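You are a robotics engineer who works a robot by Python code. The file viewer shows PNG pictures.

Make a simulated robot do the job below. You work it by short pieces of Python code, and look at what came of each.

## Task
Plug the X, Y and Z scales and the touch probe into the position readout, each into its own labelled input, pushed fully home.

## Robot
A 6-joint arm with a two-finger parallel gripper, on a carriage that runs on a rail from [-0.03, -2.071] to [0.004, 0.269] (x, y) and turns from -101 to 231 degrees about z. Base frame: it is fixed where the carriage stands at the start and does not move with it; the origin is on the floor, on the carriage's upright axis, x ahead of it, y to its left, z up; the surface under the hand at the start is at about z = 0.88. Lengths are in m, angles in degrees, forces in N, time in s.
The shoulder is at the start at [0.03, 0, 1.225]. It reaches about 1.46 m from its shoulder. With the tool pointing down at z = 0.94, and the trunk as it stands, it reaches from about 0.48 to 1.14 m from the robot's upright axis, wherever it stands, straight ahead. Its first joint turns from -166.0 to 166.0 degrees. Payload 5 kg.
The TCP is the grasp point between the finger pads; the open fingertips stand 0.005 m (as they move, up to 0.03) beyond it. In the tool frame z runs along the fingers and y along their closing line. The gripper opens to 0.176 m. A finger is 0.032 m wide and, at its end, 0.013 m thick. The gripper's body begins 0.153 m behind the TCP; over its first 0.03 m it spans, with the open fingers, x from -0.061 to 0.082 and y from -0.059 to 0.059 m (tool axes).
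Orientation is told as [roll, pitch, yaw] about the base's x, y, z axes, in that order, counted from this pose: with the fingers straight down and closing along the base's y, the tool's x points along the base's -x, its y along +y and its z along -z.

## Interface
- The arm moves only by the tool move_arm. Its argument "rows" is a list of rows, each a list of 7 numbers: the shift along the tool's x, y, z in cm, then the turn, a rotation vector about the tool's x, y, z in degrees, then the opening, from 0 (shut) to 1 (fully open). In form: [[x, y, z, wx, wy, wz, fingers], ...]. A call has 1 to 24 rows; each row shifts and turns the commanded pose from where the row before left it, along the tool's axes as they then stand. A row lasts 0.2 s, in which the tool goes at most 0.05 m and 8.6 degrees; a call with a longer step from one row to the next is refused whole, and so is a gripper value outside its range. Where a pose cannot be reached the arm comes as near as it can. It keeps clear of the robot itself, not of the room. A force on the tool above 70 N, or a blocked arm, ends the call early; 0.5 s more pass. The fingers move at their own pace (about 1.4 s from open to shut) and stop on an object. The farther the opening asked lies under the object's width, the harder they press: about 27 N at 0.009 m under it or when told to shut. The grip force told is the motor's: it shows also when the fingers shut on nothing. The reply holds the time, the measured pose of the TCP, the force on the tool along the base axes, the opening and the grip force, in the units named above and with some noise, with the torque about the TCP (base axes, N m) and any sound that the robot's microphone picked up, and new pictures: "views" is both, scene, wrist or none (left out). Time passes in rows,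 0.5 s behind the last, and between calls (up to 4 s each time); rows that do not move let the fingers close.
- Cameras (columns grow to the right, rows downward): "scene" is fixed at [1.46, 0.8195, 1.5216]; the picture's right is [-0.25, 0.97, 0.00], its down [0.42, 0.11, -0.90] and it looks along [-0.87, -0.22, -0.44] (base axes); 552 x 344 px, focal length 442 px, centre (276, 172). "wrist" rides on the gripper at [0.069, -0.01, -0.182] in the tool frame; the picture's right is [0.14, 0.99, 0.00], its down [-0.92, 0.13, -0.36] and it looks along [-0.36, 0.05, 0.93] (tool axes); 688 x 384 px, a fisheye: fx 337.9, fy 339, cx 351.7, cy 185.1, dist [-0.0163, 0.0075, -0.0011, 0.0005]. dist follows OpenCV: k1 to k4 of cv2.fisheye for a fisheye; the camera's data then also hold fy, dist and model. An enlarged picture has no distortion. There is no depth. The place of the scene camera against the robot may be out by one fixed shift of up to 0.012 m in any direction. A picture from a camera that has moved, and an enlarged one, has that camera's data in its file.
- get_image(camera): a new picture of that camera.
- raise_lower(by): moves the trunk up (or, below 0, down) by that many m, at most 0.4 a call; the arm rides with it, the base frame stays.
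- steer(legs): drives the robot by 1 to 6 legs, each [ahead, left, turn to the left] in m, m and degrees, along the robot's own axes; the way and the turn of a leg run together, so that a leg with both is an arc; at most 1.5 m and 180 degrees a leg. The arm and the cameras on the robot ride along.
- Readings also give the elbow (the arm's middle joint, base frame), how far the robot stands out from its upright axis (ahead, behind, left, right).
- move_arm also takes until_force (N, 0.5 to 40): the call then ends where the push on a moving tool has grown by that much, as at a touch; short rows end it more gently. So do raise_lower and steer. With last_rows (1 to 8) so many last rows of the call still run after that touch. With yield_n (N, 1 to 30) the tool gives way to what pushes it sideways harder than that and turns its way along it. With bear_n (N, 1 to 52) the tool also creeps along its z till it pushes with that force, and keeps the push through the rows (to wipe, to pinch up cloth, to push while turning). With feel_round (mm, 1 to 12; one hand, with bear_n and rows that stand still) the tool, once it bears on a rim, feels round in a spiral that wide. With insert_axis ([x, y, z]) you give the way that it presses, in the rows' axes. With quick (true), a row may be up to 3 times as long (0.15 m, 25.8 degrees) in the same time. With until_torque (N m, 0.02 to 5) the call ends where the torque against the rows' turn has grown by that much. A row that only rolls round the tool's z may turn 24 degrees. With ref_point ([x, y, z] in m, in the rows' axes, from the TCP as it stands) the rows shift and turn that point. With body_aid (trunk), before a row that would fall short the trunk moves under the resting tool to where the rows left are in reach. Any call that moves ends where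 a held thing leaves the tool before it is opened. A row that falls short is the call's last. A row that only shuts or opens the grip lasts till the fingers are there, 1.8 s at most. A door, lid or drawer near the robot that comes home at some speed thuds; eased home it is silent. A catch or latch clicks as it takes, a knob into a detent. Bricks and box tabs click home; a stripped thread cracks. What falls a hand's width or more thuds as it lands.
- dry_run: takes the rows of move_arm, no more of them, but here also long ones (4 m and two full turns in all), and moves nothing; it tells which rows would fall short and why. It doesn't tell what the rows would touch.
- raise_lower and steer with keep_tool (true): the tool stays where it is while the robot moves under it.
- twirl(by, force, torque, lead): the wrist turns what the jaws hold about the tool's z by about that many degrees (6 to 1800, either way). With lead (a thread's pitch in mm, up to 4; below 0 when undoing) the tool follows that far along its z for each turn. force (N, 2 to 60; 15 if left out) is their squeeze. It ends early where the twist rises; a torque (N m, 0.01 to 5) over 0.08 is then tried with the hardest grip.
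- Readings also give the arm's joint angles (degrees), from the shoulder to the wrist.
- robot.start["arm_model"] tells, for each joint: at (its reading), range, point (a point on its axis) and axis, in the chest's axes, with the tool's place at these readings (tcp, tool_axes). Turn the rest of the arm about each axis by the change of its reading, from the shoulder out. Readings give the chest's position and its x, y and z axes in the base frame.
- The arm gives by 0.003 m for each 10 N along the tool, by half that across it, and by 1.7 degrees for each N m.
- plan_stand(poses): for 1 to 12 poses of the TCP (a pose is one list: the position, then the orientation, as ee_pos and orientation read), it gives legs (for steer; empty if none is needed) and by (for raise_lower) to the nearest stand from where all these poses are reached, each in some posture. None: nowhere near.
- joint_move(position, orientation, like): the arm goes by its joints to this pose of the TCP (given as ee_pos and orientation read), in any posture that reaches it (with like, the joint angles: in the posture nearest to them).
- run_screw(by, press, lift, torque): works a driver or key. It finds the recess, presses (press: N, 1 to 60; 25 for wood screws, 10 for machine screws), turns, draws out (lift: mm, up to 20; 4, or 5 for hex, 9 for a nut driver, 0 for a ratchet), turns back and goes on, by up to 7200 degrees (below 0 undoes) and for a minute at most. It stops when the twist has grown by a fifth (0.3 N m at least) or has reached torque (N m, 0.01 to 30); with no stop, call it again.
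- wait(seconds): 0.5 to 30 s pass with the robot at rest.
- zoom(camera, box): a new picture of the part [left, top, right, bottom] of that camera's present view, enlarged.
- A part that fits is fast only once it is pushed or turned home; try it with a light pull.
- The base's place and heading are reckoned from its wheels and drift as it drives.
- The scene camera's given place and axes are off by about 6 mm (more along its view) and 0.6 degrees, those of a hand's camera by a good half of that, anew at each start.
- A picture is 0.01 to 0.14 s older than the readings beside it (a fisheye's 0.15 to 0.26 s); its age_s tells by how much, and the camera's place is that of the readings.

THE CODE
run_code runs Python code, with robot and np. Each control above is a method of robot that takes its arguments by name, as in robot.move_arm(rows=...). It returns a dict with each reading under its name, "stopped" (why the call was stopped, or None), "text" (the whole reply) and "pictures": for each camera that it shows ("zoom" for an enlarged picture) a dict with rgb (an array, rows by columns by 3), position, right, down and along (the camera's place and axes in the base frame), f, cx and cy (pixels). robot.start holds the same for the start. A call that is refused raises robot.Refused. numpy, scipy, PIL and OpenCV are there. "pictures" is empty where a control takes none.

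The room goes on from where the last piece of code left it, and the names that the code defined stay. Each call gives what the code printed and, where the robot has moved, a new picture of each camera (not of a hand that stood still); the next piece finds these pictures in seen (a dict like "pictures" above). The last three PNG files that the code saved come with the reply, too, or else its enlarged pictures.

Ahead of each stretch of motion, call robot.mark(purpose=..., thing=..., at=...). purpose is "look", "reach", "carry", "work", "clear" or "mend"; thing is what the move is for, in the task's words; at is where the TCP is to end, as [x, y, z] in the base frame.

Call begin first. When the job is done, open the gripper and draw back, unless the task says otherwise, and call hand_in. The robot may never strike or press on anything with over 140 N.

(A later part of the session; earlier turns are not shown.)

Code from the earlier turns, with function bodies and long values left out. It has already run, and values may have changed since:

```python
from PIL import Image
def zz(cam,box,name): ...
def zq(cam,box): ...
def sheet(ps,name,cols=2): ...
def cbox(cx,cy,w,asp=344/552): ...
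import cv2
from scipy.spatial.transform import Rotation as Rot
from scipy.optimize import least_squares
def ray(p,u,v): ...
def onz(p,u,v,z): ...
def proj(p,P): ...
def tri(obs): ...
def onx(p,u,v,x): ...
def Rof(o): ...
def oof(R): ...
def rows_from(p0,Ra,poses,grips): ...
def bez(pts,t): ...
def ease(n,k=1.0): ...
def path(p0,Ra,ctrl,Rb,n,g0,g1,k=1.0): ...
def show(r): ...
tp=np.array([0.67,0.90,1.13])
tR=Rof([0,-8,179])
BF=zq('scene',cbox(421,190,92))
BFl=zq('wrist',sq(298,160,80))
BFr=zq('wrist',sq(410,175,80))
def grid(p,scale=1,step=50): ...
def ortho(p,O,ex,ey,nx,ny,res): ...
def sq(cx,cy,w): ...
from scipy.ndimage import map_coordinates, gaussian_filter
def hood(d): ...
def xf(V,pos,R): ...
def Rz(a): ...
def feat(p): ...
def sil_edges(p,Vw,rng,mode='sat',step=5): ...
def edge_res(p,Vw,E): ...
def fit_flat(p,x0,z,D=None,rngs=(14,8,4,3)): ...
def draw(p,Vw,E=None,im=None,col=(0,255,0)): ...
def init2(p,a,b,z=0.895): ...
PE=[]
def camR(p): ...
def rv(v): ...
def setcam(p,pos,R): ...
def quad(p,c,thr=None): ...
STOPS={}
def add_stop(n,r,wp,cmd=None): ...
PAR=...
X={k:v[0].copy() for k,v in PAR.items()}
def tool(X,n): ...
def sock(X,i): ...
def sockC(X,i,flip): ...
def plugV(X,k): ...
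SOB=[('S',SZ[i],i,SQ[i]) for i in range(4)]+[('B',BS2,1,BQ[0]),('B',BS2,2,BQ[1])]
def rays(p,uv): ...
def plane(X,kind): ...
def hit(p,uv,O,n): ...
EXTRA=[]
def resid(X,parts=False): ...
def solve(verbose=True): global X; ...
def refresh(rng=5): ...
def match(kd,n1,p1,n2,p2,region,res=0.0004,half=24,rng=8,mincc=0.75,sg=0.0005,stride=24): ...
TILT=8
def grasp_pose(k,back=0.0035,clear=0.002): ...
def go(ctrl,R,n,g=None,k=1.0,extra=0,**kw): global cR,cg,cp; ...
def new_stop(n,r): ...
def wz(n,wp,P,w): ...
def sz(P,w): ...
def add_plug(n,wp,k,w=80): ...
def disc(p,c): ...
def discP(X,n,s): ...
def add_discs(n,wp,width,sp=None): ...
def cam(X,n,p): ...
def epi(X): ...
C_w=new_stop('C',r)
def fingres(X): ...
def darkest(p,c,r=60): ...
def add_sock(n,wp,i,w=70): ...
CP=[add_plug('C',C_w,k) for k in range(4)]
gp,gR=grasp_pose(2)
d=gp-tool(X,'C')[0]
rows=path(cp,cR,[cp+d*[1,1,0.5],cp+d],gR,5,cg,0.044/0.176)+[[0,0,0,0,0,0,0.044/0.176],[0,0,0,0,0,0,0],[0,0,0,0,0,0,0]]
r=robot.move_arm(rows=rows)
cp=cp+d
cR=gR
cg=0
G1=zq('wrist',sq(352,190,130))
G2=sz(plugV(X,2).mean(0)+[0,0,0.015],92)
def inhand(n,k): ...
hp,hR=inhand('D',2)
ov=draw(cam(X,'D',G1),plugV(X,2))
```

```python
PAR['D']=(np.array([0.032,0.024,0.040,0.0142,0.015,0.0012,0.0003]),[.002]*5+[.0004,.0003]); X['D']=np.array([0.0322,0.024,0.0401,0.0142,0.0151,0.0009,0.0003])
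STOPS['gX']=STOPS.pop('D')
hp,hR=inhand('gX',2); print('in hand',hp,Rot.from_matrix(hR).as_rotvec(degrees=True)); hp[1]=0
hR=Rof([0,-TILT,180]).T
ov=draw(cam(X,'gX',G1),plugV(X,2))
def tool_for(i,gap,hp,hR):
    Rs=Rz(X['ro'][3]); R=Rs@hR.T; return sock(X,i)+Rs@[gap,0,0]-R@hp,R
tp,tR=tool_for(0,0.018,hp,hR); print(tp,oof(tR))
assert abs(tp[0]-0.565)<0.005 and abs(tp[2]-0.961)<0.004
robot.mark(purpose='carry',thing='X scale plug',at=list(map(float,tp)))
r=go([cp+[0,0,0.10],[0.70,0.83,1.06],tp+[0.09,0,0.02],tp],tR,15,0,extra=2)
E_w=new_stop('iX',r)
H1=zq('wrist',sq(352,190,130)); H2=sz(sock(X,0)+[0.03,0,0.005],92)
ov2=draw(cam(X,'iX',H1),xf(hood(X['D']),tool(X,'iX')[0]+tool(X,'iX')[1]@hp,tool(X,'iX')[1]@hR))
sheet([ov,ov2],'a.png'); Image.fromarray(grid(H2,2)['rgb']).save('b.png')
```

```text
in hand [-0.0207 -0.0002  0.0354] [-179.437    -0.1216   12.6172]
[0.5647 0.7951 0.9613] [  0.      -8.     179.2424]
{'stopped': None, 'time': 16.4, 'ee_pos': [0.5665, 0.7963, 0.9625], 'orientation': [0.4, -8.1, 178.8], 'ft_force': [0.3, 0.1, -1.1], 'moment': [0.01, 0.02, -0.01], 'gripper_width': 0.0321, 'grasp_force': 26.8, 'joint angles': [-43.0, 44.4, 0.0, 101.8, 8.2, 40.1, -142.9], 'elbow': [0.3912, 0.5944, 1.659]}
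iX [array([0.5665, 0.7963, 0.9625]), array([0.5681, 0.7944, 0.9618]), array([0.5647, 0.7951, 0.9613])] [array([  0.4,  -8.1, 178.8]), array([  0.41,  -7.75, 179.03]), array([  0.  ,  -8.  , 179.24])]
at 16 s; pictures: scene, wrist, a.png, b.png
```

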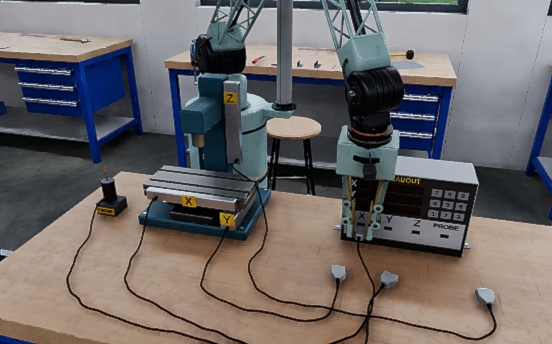

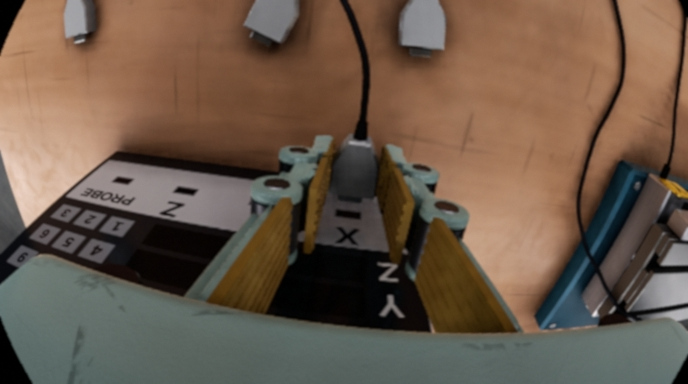

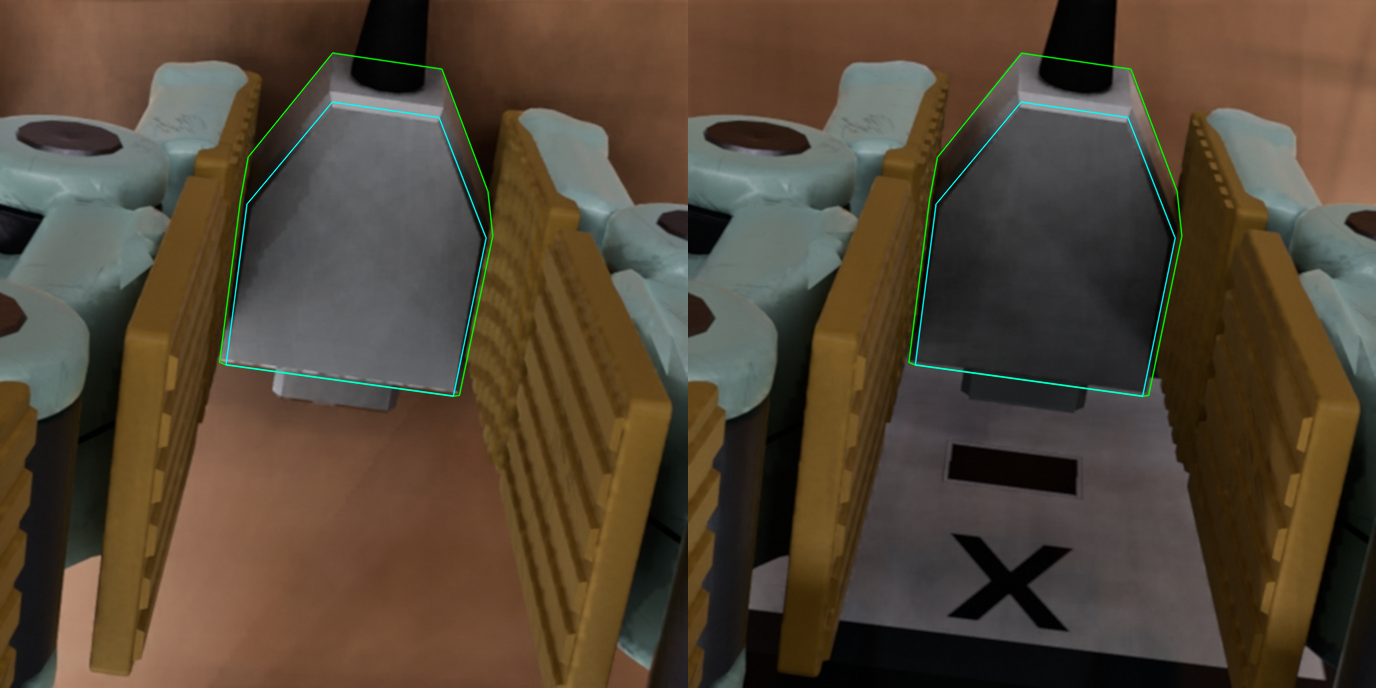

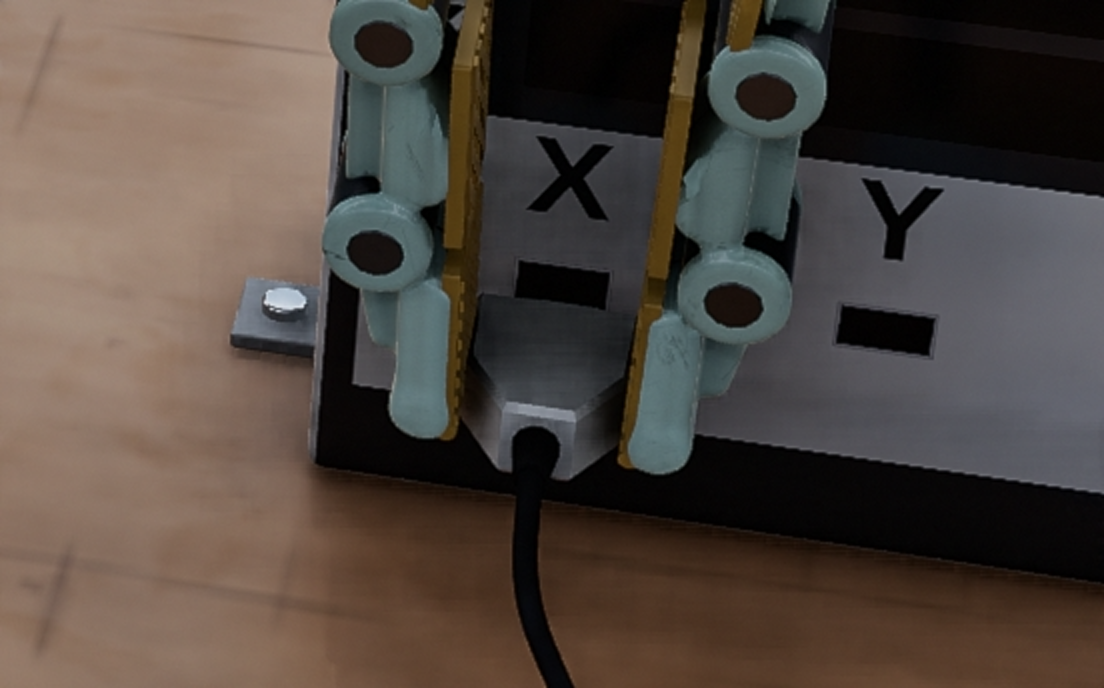

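```python
def quad2(p,C0):
    g=gaussian_filter(p['rgb'].astype(float).mean(2),0.7); c=darkest(p,C0.mean(0),r=50)
    dark=g[c[1]-1:c[1]+2,c[0]-1:c[0]+2].mean(); loc=g[max(c[1]-70,0):c[1]+70,max(c[0]-70,0):c[0]+70]
    return quad(p,c,thr=dark+0.35*(np.percentile(loc,75)-dark))
def locate(n,wp,socks,width):
    obs=[]
    for i in socks:
        p=wz(n,wp,sock(X,i),70); C0=proj(cam(X,n,p),sockC(X,i,True)); C=quad2(p,C0)
        C=min((np.roll(C,j,0) for j in range(4)),key=lambda c:np.abs((c-c.mean(0))-(C0-C0.mean(0))).sum()); obs.append((p,i,C))
    X['d'+n]=np.array([X['fg'][2]+(width-0.0554)/2,X['fg'][3],0]); d0=X['d'+n].copy()
    sp=sz((discP(X,n,1)+discP(X,n,-1))/2-[0,0,0.025],92); do=[]
    for s in (1,-1):
        p=wz(n,wp,discP(X,n,s),80)
        for nm,q,sg in ((n,p,2.0),('S',sp,0.5)):
            do.append((nm,q,s,disc(q,proj(cam(X,nm,q),discP(X,n,s))[0]),sg))
    def f(v):
        Y=dict(X); Y[n]=v[:6]; Y['d'+n]=v[6:]
        return np.concatenate([v[:3]/0.2,v[3:6]/0.002,(v[6:]-d0)/[.001,.001,.0001]]+[(proj(cam(Y,nm,q),discP(Y,n,s))[0]-uv)/sg for nm,q,s,uv,sg in do]+[(proj(cam(Y,n,p),sockC(Y,i,True))-C).ravel()/1.5 for p,i,C in obs])
    s=least_squares(f,np.r_[np.zeros(6),d0],x_scale=[.1]*3+[.001]*6,loss='soft_l1'); X[n]=s.x[:6]; X['d'+n]=s.x[6:]
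    print('located',tool(X,n)[0],oof(tool(X,n)[1]),'disc',s.x[6:],'sd',np.sqrt(np.diag(np.linalg.inv(s.jac.T@s.jac)))[3:6],'res',s.fun[9:].round(1))
    return sp
sp=locate('iX',E_w,[0,2,3],0.0321)
def heldV(n,hp,hR,V=None):
    t,R=tool(X,n); return xf(hood(X['D']) if V is None else V,t+R@hp,R@hR)
def bright(p,g=0.6): 
    q=dict(p); q['rgb']=(255*(p['rgb']/255.)**g).astype(np.uint8); return q
def up(p,k):
    q={a:b for a,b in p.items() if a[0]!='_'}; q['rgb']=cv2.resize(p['rgb'],None,fx=k,fy=k,interpolation=cv2.INTER_CUBIC); q['f']=p['f']*k; q['cx']=(p['cx']+.5)*k-.5; q['cy']=(p['cy']+.5)*k-.5; return q
def wire(p,V):
    im=p['rgb'].copy(); uv=proj(p,V)
    for a,col in ((0,(0,255,255)),(6,(0,255,0)),(18,(255,0,255))):
        for q in uv[a:a+6]: cv2.circle(im,(int(q[0]*16),int(q[1]*16)),28,col,-1,cv2.LINE_AA,4)
    return {'rgb':im}
Hw=zq('wrist',sq(353,180,90)); Hs=sz(heldV('iX',hp,hR).mean(0),46)
Image.fromarray(wire(up(cam(X,'iX',bright(Hw)),1.5),heldV('iX',hp,hR))['rgb']).save('a.png')
Image.fromarray(wire(up(cam(X,'S',bright(Hs)),2),heldV('iX',hp,hR))['rgb']).save('b.png')
t,R=tool(X,'iX'); print('plug in socket frame',Rz(X['ro'][3]).T@(t+R@hp-sock(X,0)),Rot.from_matrix(Rz(X['ro'][3]).T@R@hR).as_rotvec(degrees=True))
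```

```text
located [0.566  0.7955 0.9619] [  0.3586  -7.7182 178.9681] disc [ 0.0335 -0.0109 -0.    ] sd [0.0003 0.0001 0.0003] res [ 0.2  0.5  0.1  0.5  0.   0.7  0.1  0.3 -0.9  0.1 -1.6  0.   0.6 -0.3  1.2 -0.1 -1.1  0.5 -2.6  0.2  0.4 -0.5  2.  -0.3 -0.4  0.3 -1.6  0.2  1.1
 -0.3  2.4 -0.2]
plug in socket frame [0.0194 0.0003 0.0005] [-0.3559 -0.2809 -0.2252]
at 16 s; pictures: a.png, b.png
```

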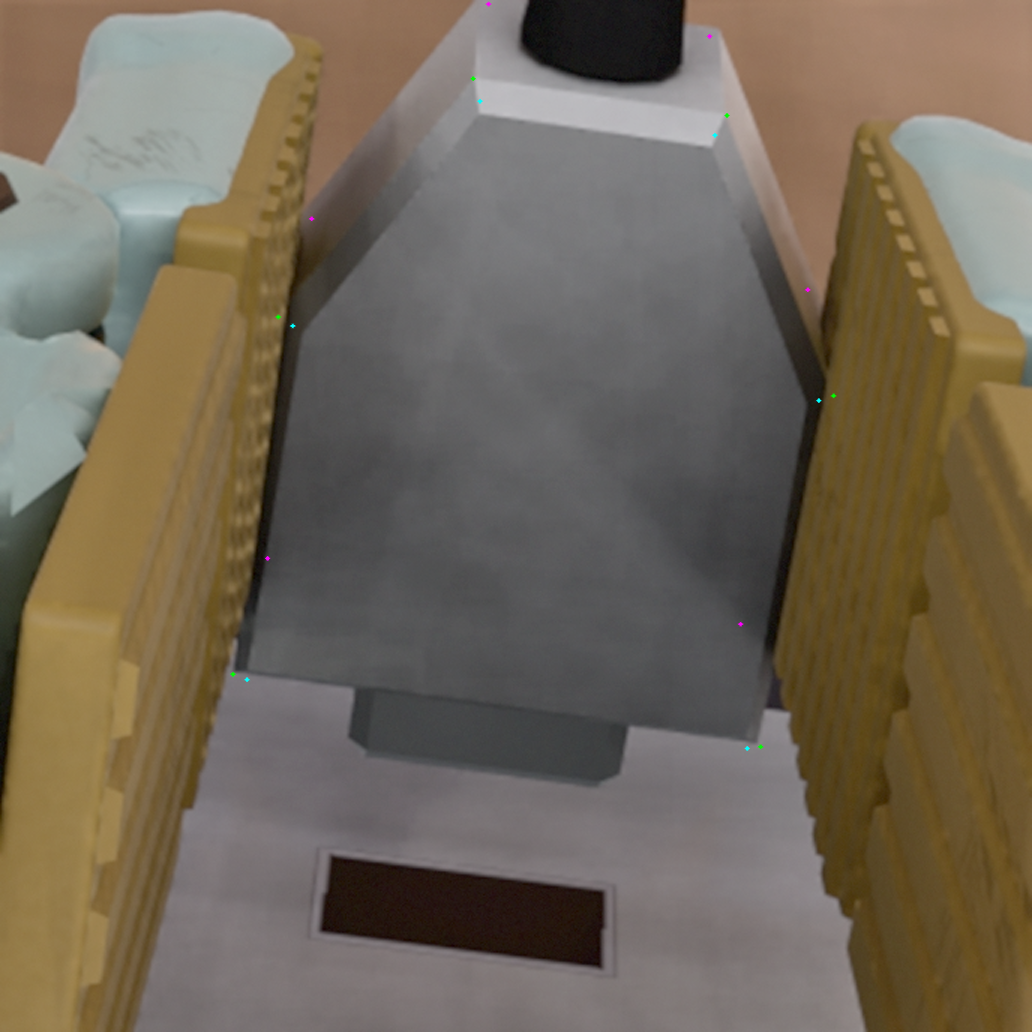

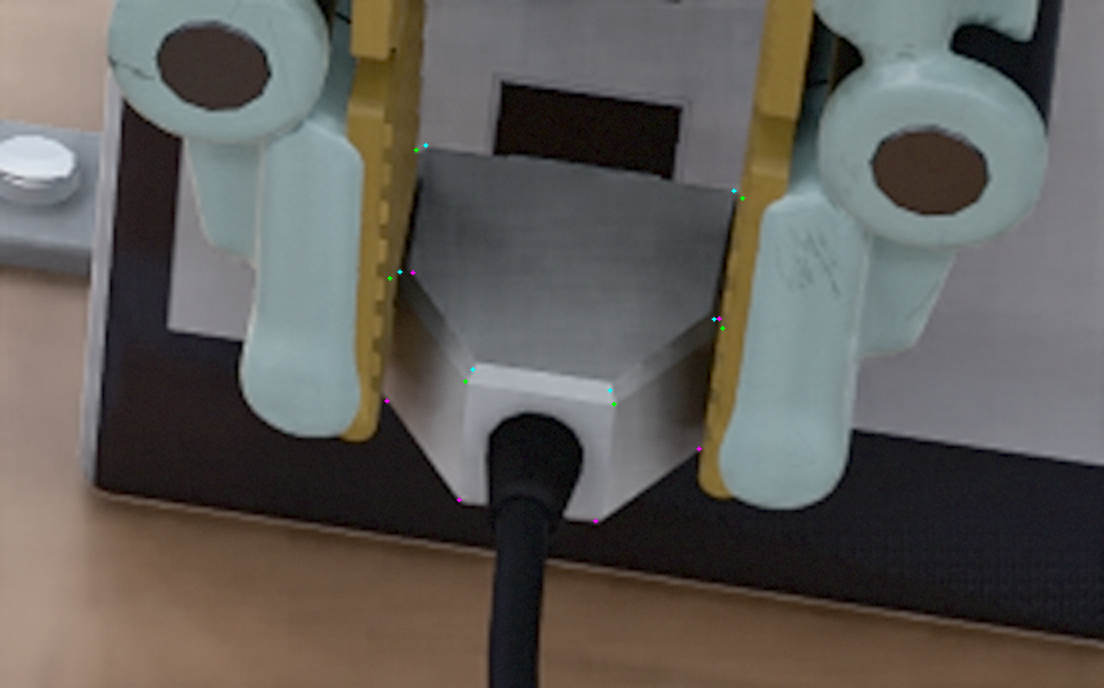

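```python
c=up(cam(X,'iX',Hw),1.5); t,R=tool(X,'iX'); Pp=t+R@hp; Rp=R@hR
for uv,h in [((370,756),.004),((600,785),.004),((349,737),.0028),((620,773),.0028),((248,672),.0075),((745,741),.0075)]:
    print(Rp.T@(hit(c,uv,Pp+Rp[:,2]*h,Rp[:,2])[0]-Pp))
def correct(n,i,gap):
    t,R=tool(X,n); tp,tR=tool_for(i,gap,hp,hR)
    return cp+(tp-t),tR@R.T@cR
def rel(n,i):
    t,R=tool(X,n); a=Rz(X['ro'][3]).T@(t+R@hp-sock(X,i)); print('plug in socket frame mm',(a*1000).round(2),Rot.from_matrix(Rz(X['ro'][3]).T@R@hR).as_rotvec(degrees=True).round(2),'true-cmd',((t-cp)*1000).round(1)); return a
def pics(n):
    global Hw,Hs
    Hw=zq('wrist',sq(353,180,100)); Hs=sz(heldV(n,hp,hR).mean(0),46)
    Image.fromarray(wire(cam(X,n,bright(Hw)),heldV(n,hp,hR))['rgb']).save('a.png')
    Image.fromarray(wire(up(cam(X,'S',bright(Hs)),1.5),heldV(n,hp,hR))['rgb']).save('b.png')
tp,tR=correct('iX',0,0.009)
robot.mark(purpose='carry',thing='X scale plug',at=list(map(float,tp)))
r=go([tp],tR,3,0,extra=2)
wp=new_stop('jX',r); locate('jX',wp,[0,2,3],0.0321); rel('jX',0); pics('jX')
```

```text
[-0.0061  0.0071  0.004 ]
[-0.0059 -0.0072  0.004 ]
[-0.0057  0.0086  0.0028]
[-0.0056 -0.0084  0.0028]
[0.0008 0.0152 0.0075]
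[ 0.0007 -0.015   0.0075]
{'stopped': None, 'time': 17.5, 'ee_pos': [0.5565, 0.794, 0.9625], 'orientation': [-0.1, -8.2, 179.5], 'ft_force': [0.1, 0.2, -0.4], 'moment': [-0.04, 0.03, -0.01], 'gripper_width': 0.0321, 'grasp_force': 26.6, 'joint angles': [-43.3, 43.9, 0.0, 103.1, 9.0, 39.2, -143.9], 'elbow': [0.3872, 0.5909, 1.6646]}
jX [array([0.5565, 0.794 , 0.9625]), array([0.5567, 0.7939, 0.9617]), array([0.5544, 0.7949, 0.9607])] [array([ -0.1,  -8.2, 179.5]), array([  0.03,  -8.16, 179.58]), array([ -0.36,  -8.28, 179.52])]
located [0.5556 0.7943 0.9624] [ -0.1502  -7.9056 179.663 ] disc [ 0.0336 -0.0107 -0.    ] sd [0.0003 0.0001 0.0003] res [  0.2   0.3   0.2   0.6  -0.1   0.3  -0.1   0.1 -11.9  -7.4   0.  -21.1  -0.1   0.6   4.2   1.4  -1.2   0.5  -2.5   0.5   0.5  -0.1   2.1  -0.1
  -0.6   0.   -1.5   0.1   1.1  -0.3   2.   -0.3]
plug in socket frame mm [ 8.95 -1.01  1.05] [ 0.15 -0.09  0.4 ] true-cmd [ 1.2 -0.5  1.7]
at 18 s; pictures: scene, wrist, a.png, b.png
```

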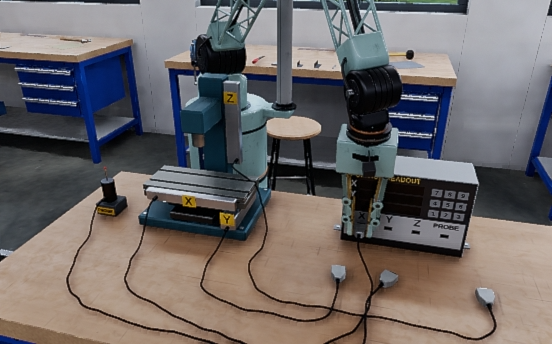

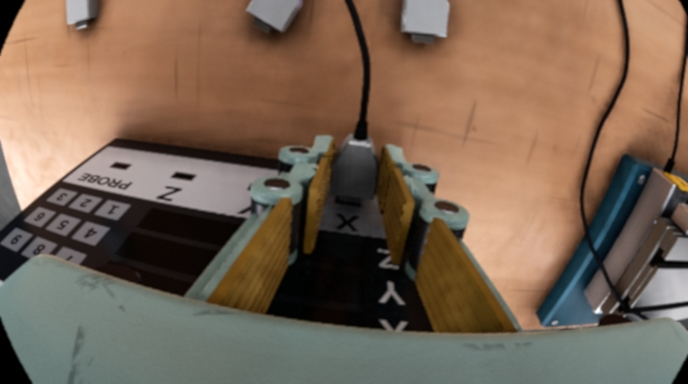

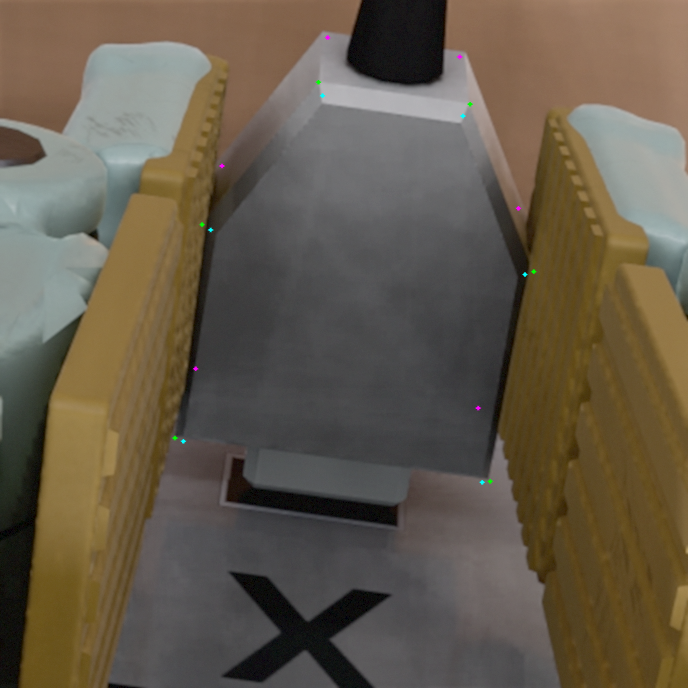

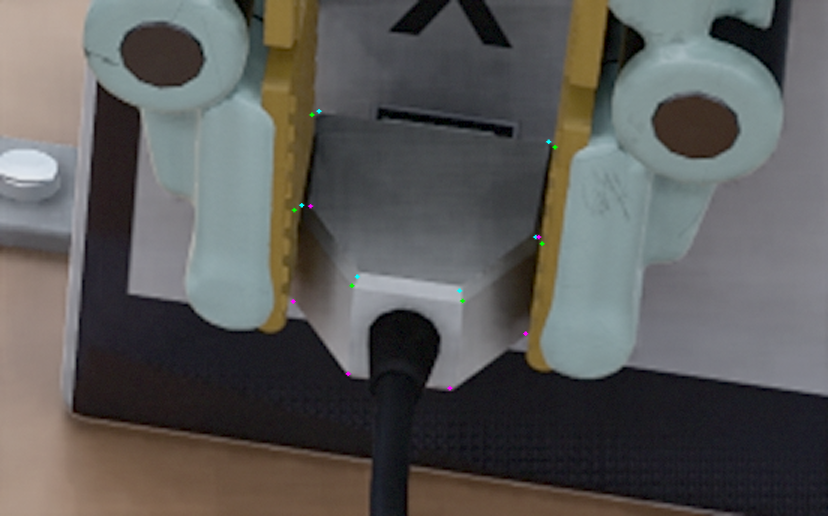

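```python
a=rel('jX',0)
tp=cp+Rz(X['ro'][3])@(np.array([0.0073,0,0])-a)
r=go([tp],cR,2,0,extra=2)
wp=new_stop('kX',r); locate('kX',wp,[2,3],0.0321); a=rel('kX',0); pics('kX')
```

```text
plug in socket frame mm [ 8.95 -1.01  1.05] [ 0.15 -0.09  0.4 ] true-cmd [ 1.2 -0.5  1.7]
{'stopped': None, 'time': 18.4, 'ee_pos': [0.5542, 0.7948, 0.9621], 'orientation': [-0.2, -8.2, 179.5], 'ft_force': [1.6, -0.5, 1.4], 'moment': [0.01, 0.02, 0.01], 'gripper_width': 0.0321, 'grasp_force': 26.8, 'joint angles': [-43.4, 43.9, 0.0, 103.3, 9.1, 39.0, -143.9], 'elbow': [0.3882, 0.5953, 1.663]}
kX [array([0.5542, 0.7948, 0.9621]), array([0.5541, 0.7957, 0.9611]), array([0.5528, 0.7959, 0.9596])] [array([ -0.2,  -8.2, 179.5]), array([ -0.18,  -8.19, 179.59]), array([ -0.36,  -8.28, 179.52])]
located [0.5537 0.7952 0.9614] [ -0.0661  -8.0846 179.5477] disc [ 0.0335 -0.0108 -0.    ] sd [0.0005 0.0001 0.0005] res [ 0.1  0.3  0.2  0.2 -0.   0.5  0.   0.5 -1.4  0.3 -2.8 -0.1  0.2 -0.7  2.  -0.4 -0.3  0.3 -1.5  0.2  1.2 -0.1  2.4  0.1]
plug in socket frame mm [ 6.95 -0.16  0.12] [0.07 0.08 0.3 ] true-cmd [ 0.9 -0.7  1.8]
at 18 s; pictures: scene, wrist, a.png, b.png
```

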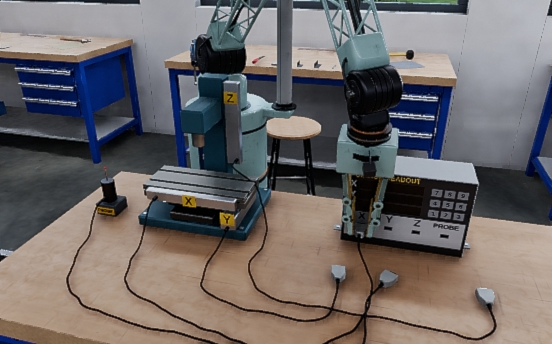

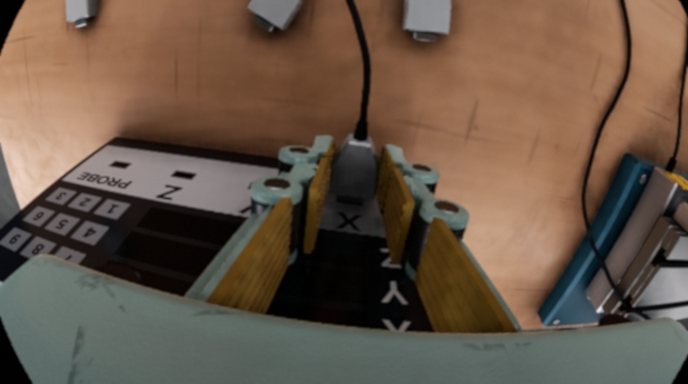

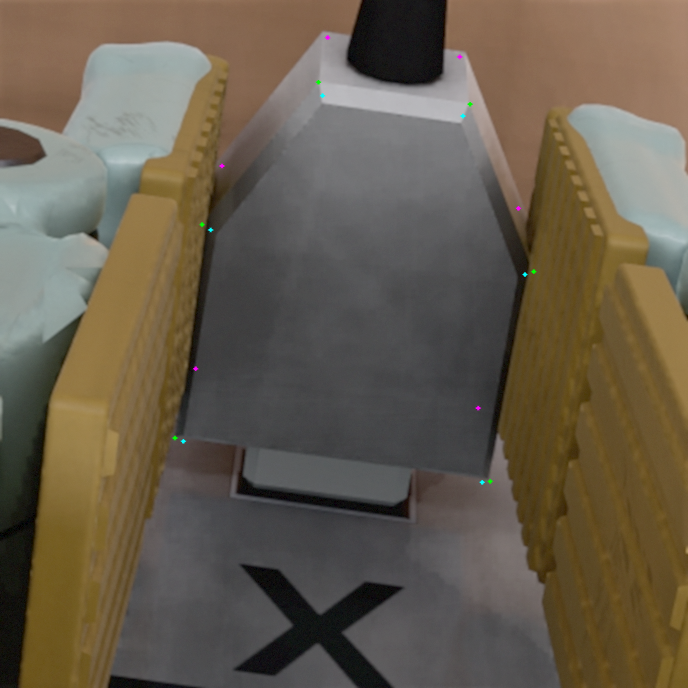

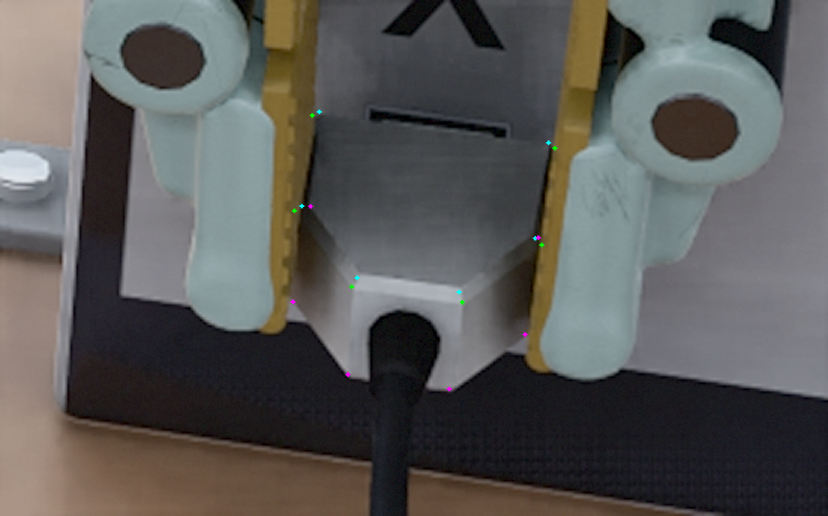

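```python
def push(dist,n,f):
    global cp
    d=Rz(X['ro'][3])@[-dist,0,0]; v=cR.T@d*100/n
    r=robot.move_arm(rows=[[*map(float,v),0,0,0,0]]*n+[[0,0,0,0,0,0,0]]*2,until_force=f); print(r['text']); cp=cp+d; return r
robot.mark(purpose='work',thing='X scale plug',at=list(map(float,cp+[-0.007,0,0])))
r=push(0.011,8,20)
wp=new_stop('lX',r); STOPS['lX']=(np.array(r['ee_pos']),Rof(r['orientation'])); locate('lX',wp,[2,3],0.0321); a=rel('lX',0); pics('lX')
```

```text
time: 20.6
ee_pos: [0.5469, 0.7949, 0.961]
orientation: [-0.1, -7.6, 179.4]
ft_force: [14.2, -2.6, 2.5]
mean force: [13.53, -2.47, 2.19]
moment: [-0.06, -0.31, -0.01]
gripper_width: 0.0321
grasp_force: 26.5
joint angles: [-44.1, 43.4, 0.0, 104.4, 8.7, 37.8, -143.0]
elbow: [0.3819, 0.5966, 1.6679]
joints allow a turn about the tool's z of: [310.0, -30.0]
trunk travel left (down, up): [-0.192, 0.158]
robot x, y, heading: [0.0048, 0.2658, -0.4]
stands out: [0.654, 0.247, 0.604, 2.567]
chest position: [0.0055, 0.2654, 1.2253]
chest axes: [[1.0, -0.0073, -0.0004], [0.0073, 1.0, 0.0001], [0.0004, -0.0001, 1.0]]
heard: snap
lX [array([0.5469, 0.7949, 0.961 ]), array([0.5458, 0.7947, 0.9625]), array([0.5418, 0.7961, 0.9596])] [array([ -0.1,  -7.6, 179.4]), array([  0.03,  -7.59, 179.51]), array([ -0.36,  -8.28, 179.52])]
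located [0.5459 0.7954 0.9617] [ -0.0259  -7.5305 179.575 ] disc [ 0.0335 -0.0107 -0.    ] sd [0.0005 0.0001 0.0005] res [ 0.1  0.3  0.1  0.2  0.1  0.3  0.2  0.3 -1.4  0.2 -3.1 -0.1  0.  -0.8  1.9 -0.4 -0.2  0.5 -1.5  0.3  1.2 -0.1  2.5  0.2]
plug in socket frame mm [-0.55 -0.12  0.23] [ 0.03 -0.47  0.33] true-cmd [ 4.1 -0.7  2.1]
at 21 s; pictures: scene, wrist, a.png, b.png
```

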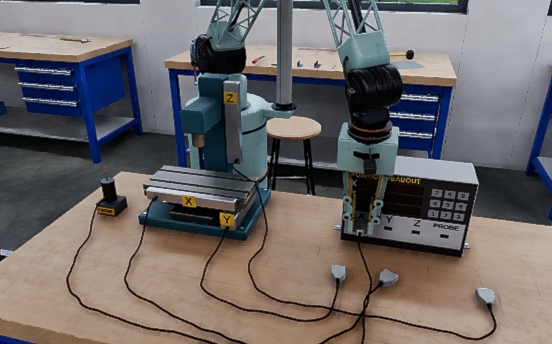

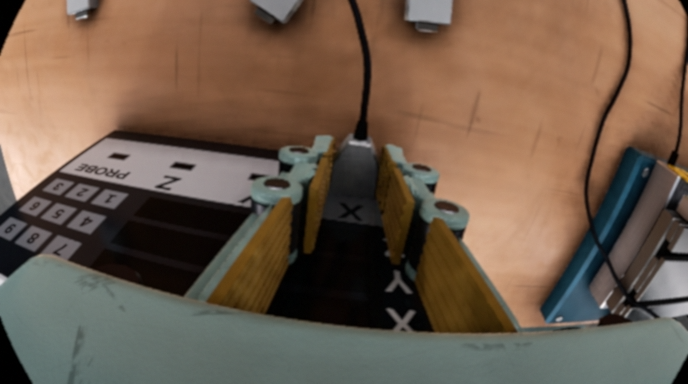

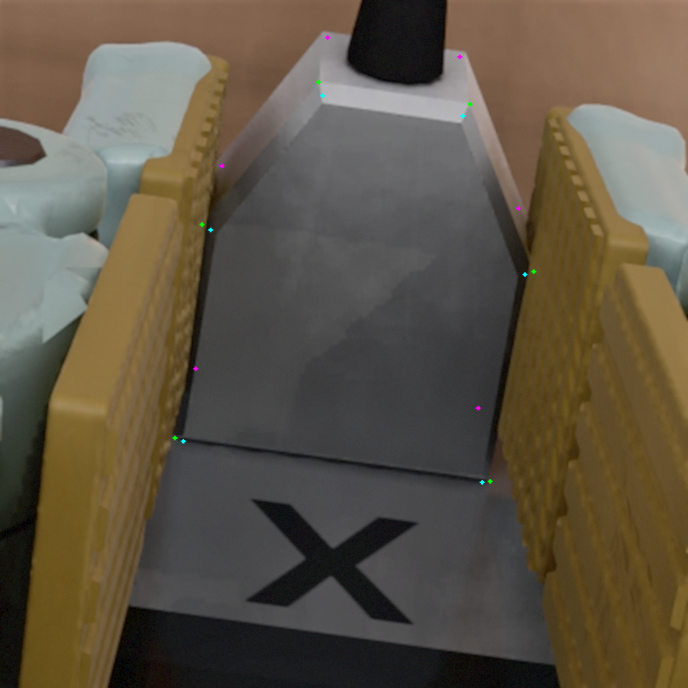

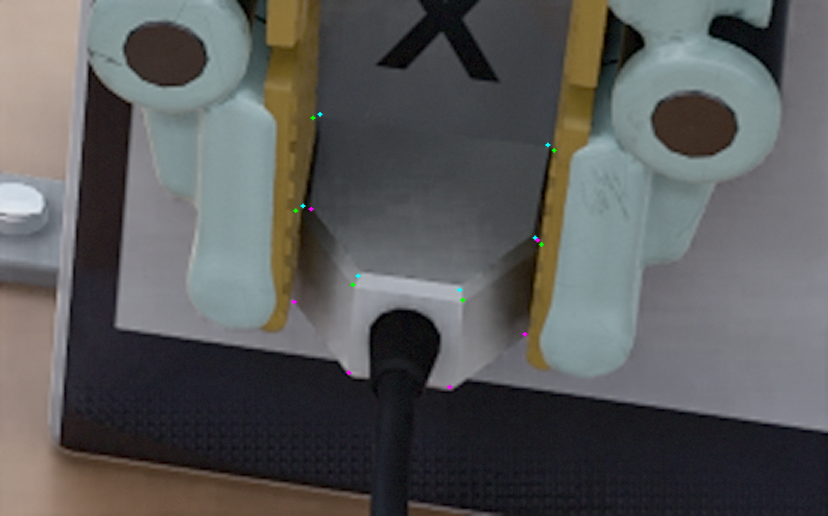

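```python
def slide(dist,n=3,extra=3):
    global cp
    d=Rz(X['ro'][3])@[-dist,0,0]; v=cR.T@d*100/n
    r=robot.move_arm(rows=[[*map(float,v),0,0,0,0]]*n+[[0,0,0,0,0,0,0]]*extra); cp=cp+d
    print({k:r.get(k) for k in ['stopped','ee_pos','orientation','mean force','moment','gripper_width','heard']}); return r
def measure(n,r,i,socks):
    wp=new_stop(n,r); STOPS[n]=(np.array(r['ee_pos']),Rof(r['orientation'])); locate(n,wp,socks,0.0321); a=rel(n,i); pics(n); return a
robot.mark(purpose='work',thing='X scale plug',at=list(map(float,cp+[0.0042,0,0])))
r=slide(-0.0042)
a=measure('mX',r,0,[2,3])
```

```text
{'stopped': None, 'ee_pos': [0.5471, 0.795, 0.9607], 'orientation': [-0.2, -8.2, 179.5], 'mean force': [3.21, -3.15, 2.65], 'moment': [-0.04, -0.01, 0.04], 'gripper_width': 0.0321, 'heard': None}
mX [array([0.5471, 0.795 , 0.9607]), array([0.5473, 0.7945, 0.9603]), array([0.546 , 0.796 , 0.9596])] [array([ -0.2,  -8.2, 179.5]), array([  0.17,  -8.12, 179.6 ]), array([ -0.36,  -8.28, 179.52])]
located [0.5461 0.7955 0.9614] [  0.0659  -8.0811 179.5814] disc [ 0.0335 -0.0108 -0.    ] sd [0.0005 0.0001 0.0005] res [ 0.1  0.4  0.1  0.2  0.   0.5  0.1  0.4 -1.3  0.2 -3.  -0.1  0.1 -0.7  2.  -0.4 -0.2  0.4 -1.5  0.3  1.2 -0.1  2.5  0.1]
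plug in socket frame mm [-0.64 -0.05  0.09] [-0.07  0.08  0.35] true-cmd [ 0.1 -0.5  1.7]
at 22 s; pictures: scene, wrist, a.png, b.png
```

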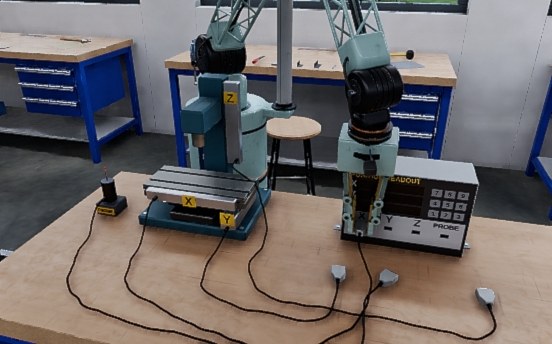

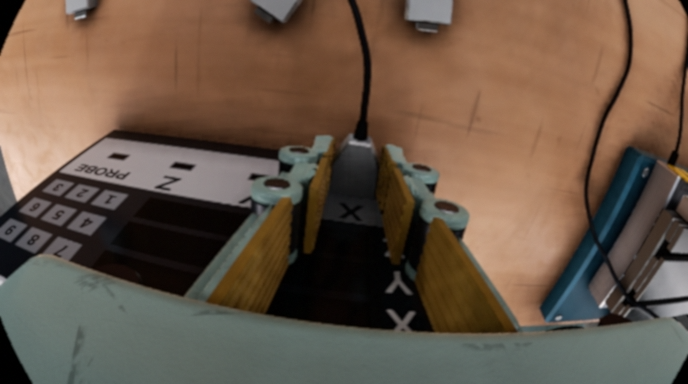

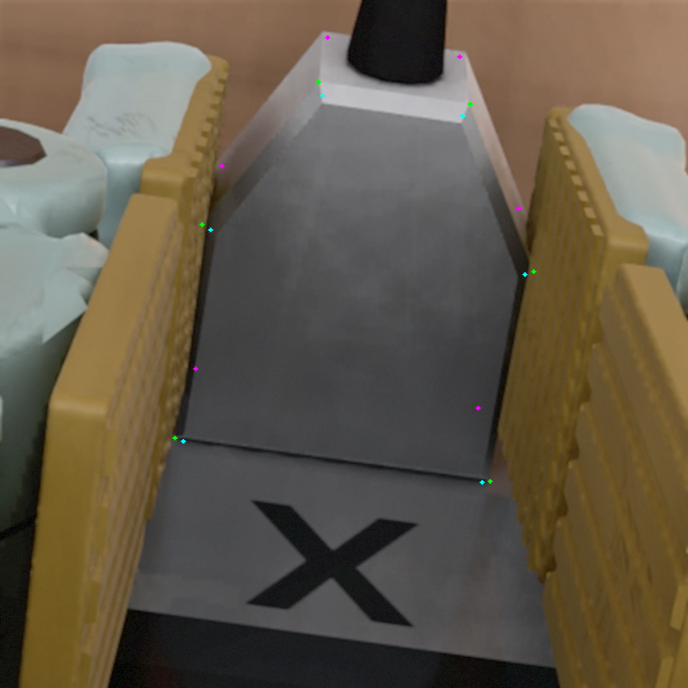

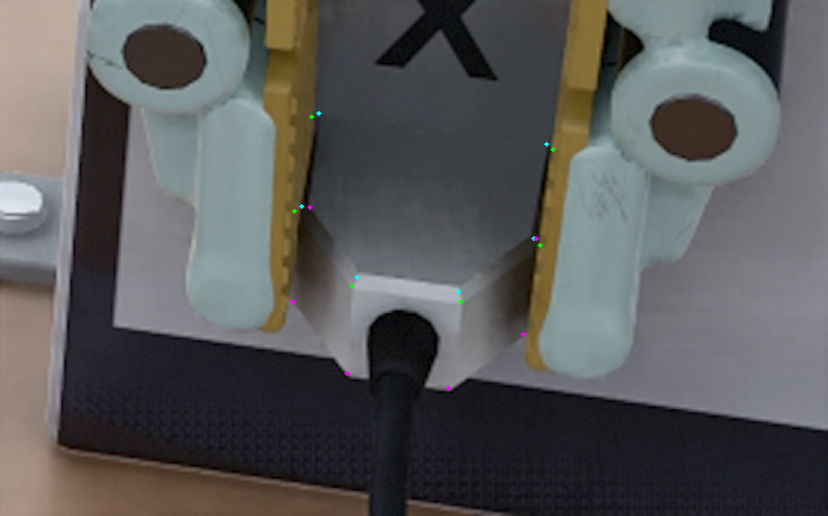

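```python
r=slide(-0.0017,2,3)
a=measure('nX',r,0,[2,3])
```

```text
{'stopped': None, 'ee_pos': [0.5473, 0.7949, 0.9606], 'orientation': [-0.1, -8.4, 179.5], 'mean force': [-0.08, -1.02, 3.31], 'moment': [-0.01, 0.07, -0.01], 'gripper_width': 0.0321, 'heard': None}
nX [array([0.5473, 0.7949, 0.9606]), array([0.5468, 0.795 , 0.9606]), array([0.5477, 0.796 , 0.9596])] [array([ -0.1,  -8.4, 179.5]), array([ -0.05,  -8.28, 179.57]), array([ -0.36,  -8.28, 179.52])]
located [0.5465 0.7954 0.9614] [  0.0197  -8.3146 179.5668] disc [ 0.0335 -0.0107 -0.    ] sd [0.0005 0.0001 0.0005] res [ 0.2  0.3  0.2  0.2  0.   0.3  0.1  0.3 -1.4  0.2 -3.  -0.   0.1 -0.6  2.  -0.4 -0.3  0.3 -1.4  0.3  1.3 -0.   2.5  0.1]
plug in socket frame mm [-0.41 -0.12  0.25] [-0.02  0.31  0.33] true-cmd [-1.2 -0.6  1.8]
at 23 s; pictures: scene, wrist, a.png, b.png
```

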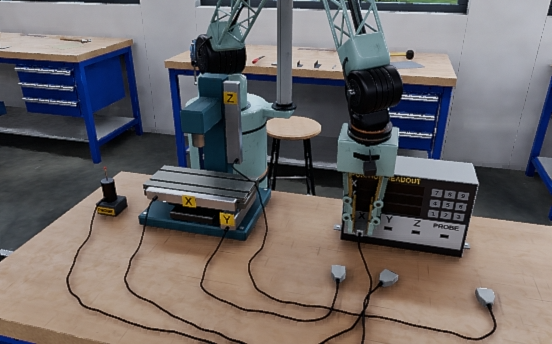

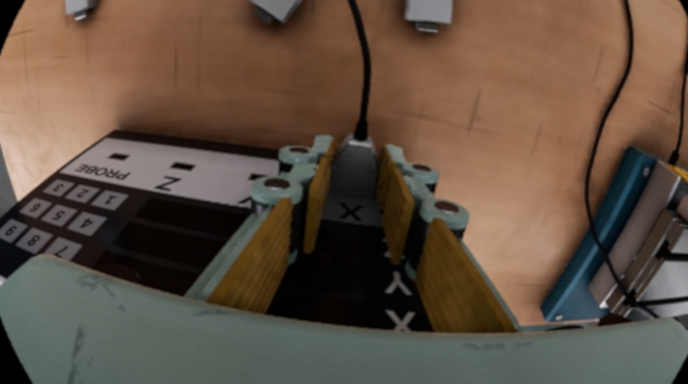

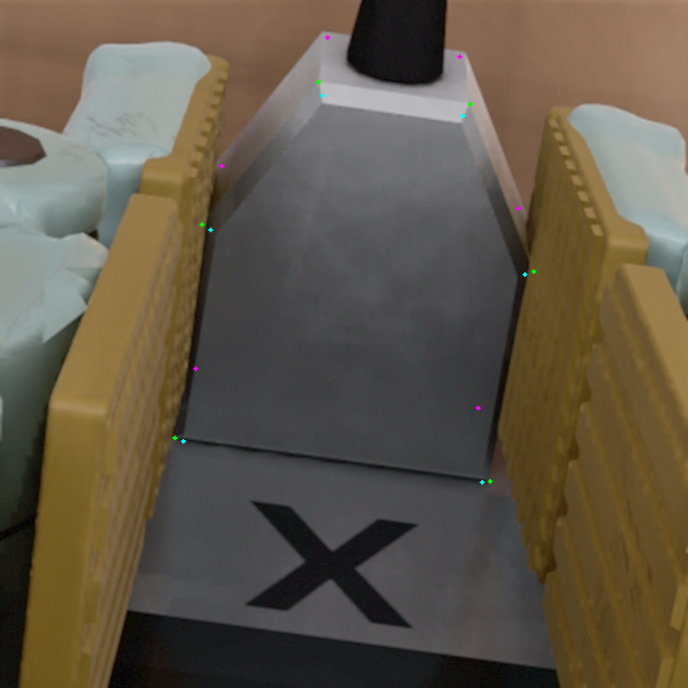

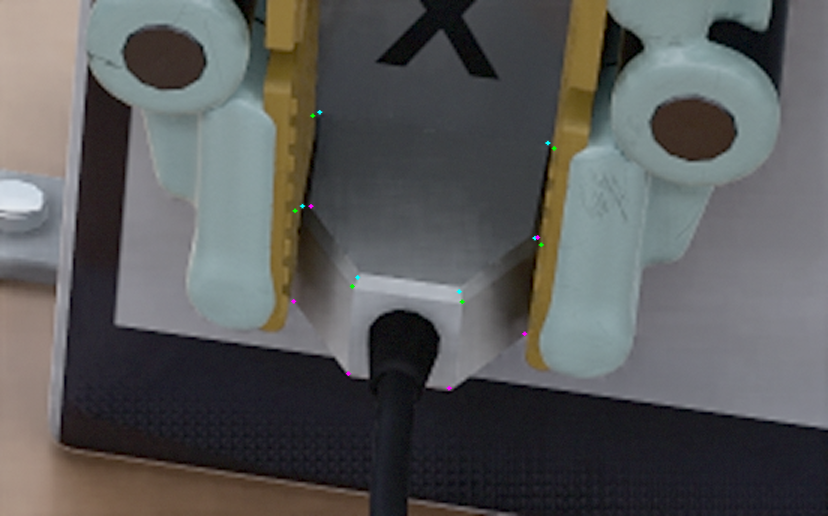

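```python
r=slide(-0.0016,2,3)
a=measure('oX',r,0,[2,3])
PS=[sz(plugV(X,k).mean(0),60) for k in (0,1,3)]
for p,k in zip(PS,(0,1,3)): feat(p)
sheet([draw(cam(X,'S',p),plugV(X,k)) for p,k in zip(PS,(0,1,3))]+[zq('scene',[300,220,510,344])],'b.png')
```

```text
{'stopped': None, 'ee_pos': [0.5474, 0.796, 0.961], 'orientation': [-0.2, -8.6, 179.4], 'mean force': [-4.5, 1.07, 3.37], 'moment': [0.03, 0.23, -0.05], 'gripper_width': 0.0321, 'heard': None}
oX [array([0.5474, 0.796 , 0.961 ]), array([0.5475, 0.7959, 0.9611]), array([0.5493, 0.796 , 0.9596])] [array([ -0.2,  -8.6, 179.4]), array([ -0.18,  -8.5 , 179.49]), array([ -0.36,  -8.28, 179.52])]
located [0.5464 0.7953 0.9612] [ -0.121  -8.524 179.453] disc [ 0.0335 -0.0107 -0.    ] sd [0.0005 0.0001 0.0005] res [ 0.2  0.2  0.1  0.1  0.   0.3  0.   0.3 -1.4  0.2 -2.6 -0.   0.4 -0.5  1.9 -0.3 -0.5  0.3 -1.5  0.2  1.1 -0.1  2.3  0. ]
plug in socket frame mm [-0.61 -0.14  0.07] [0.12 0.52 0.19] true-cmd [-2.9 -0.7  1.5]
at 24 s; pictures: scene, wrist, a.png, b.png
```

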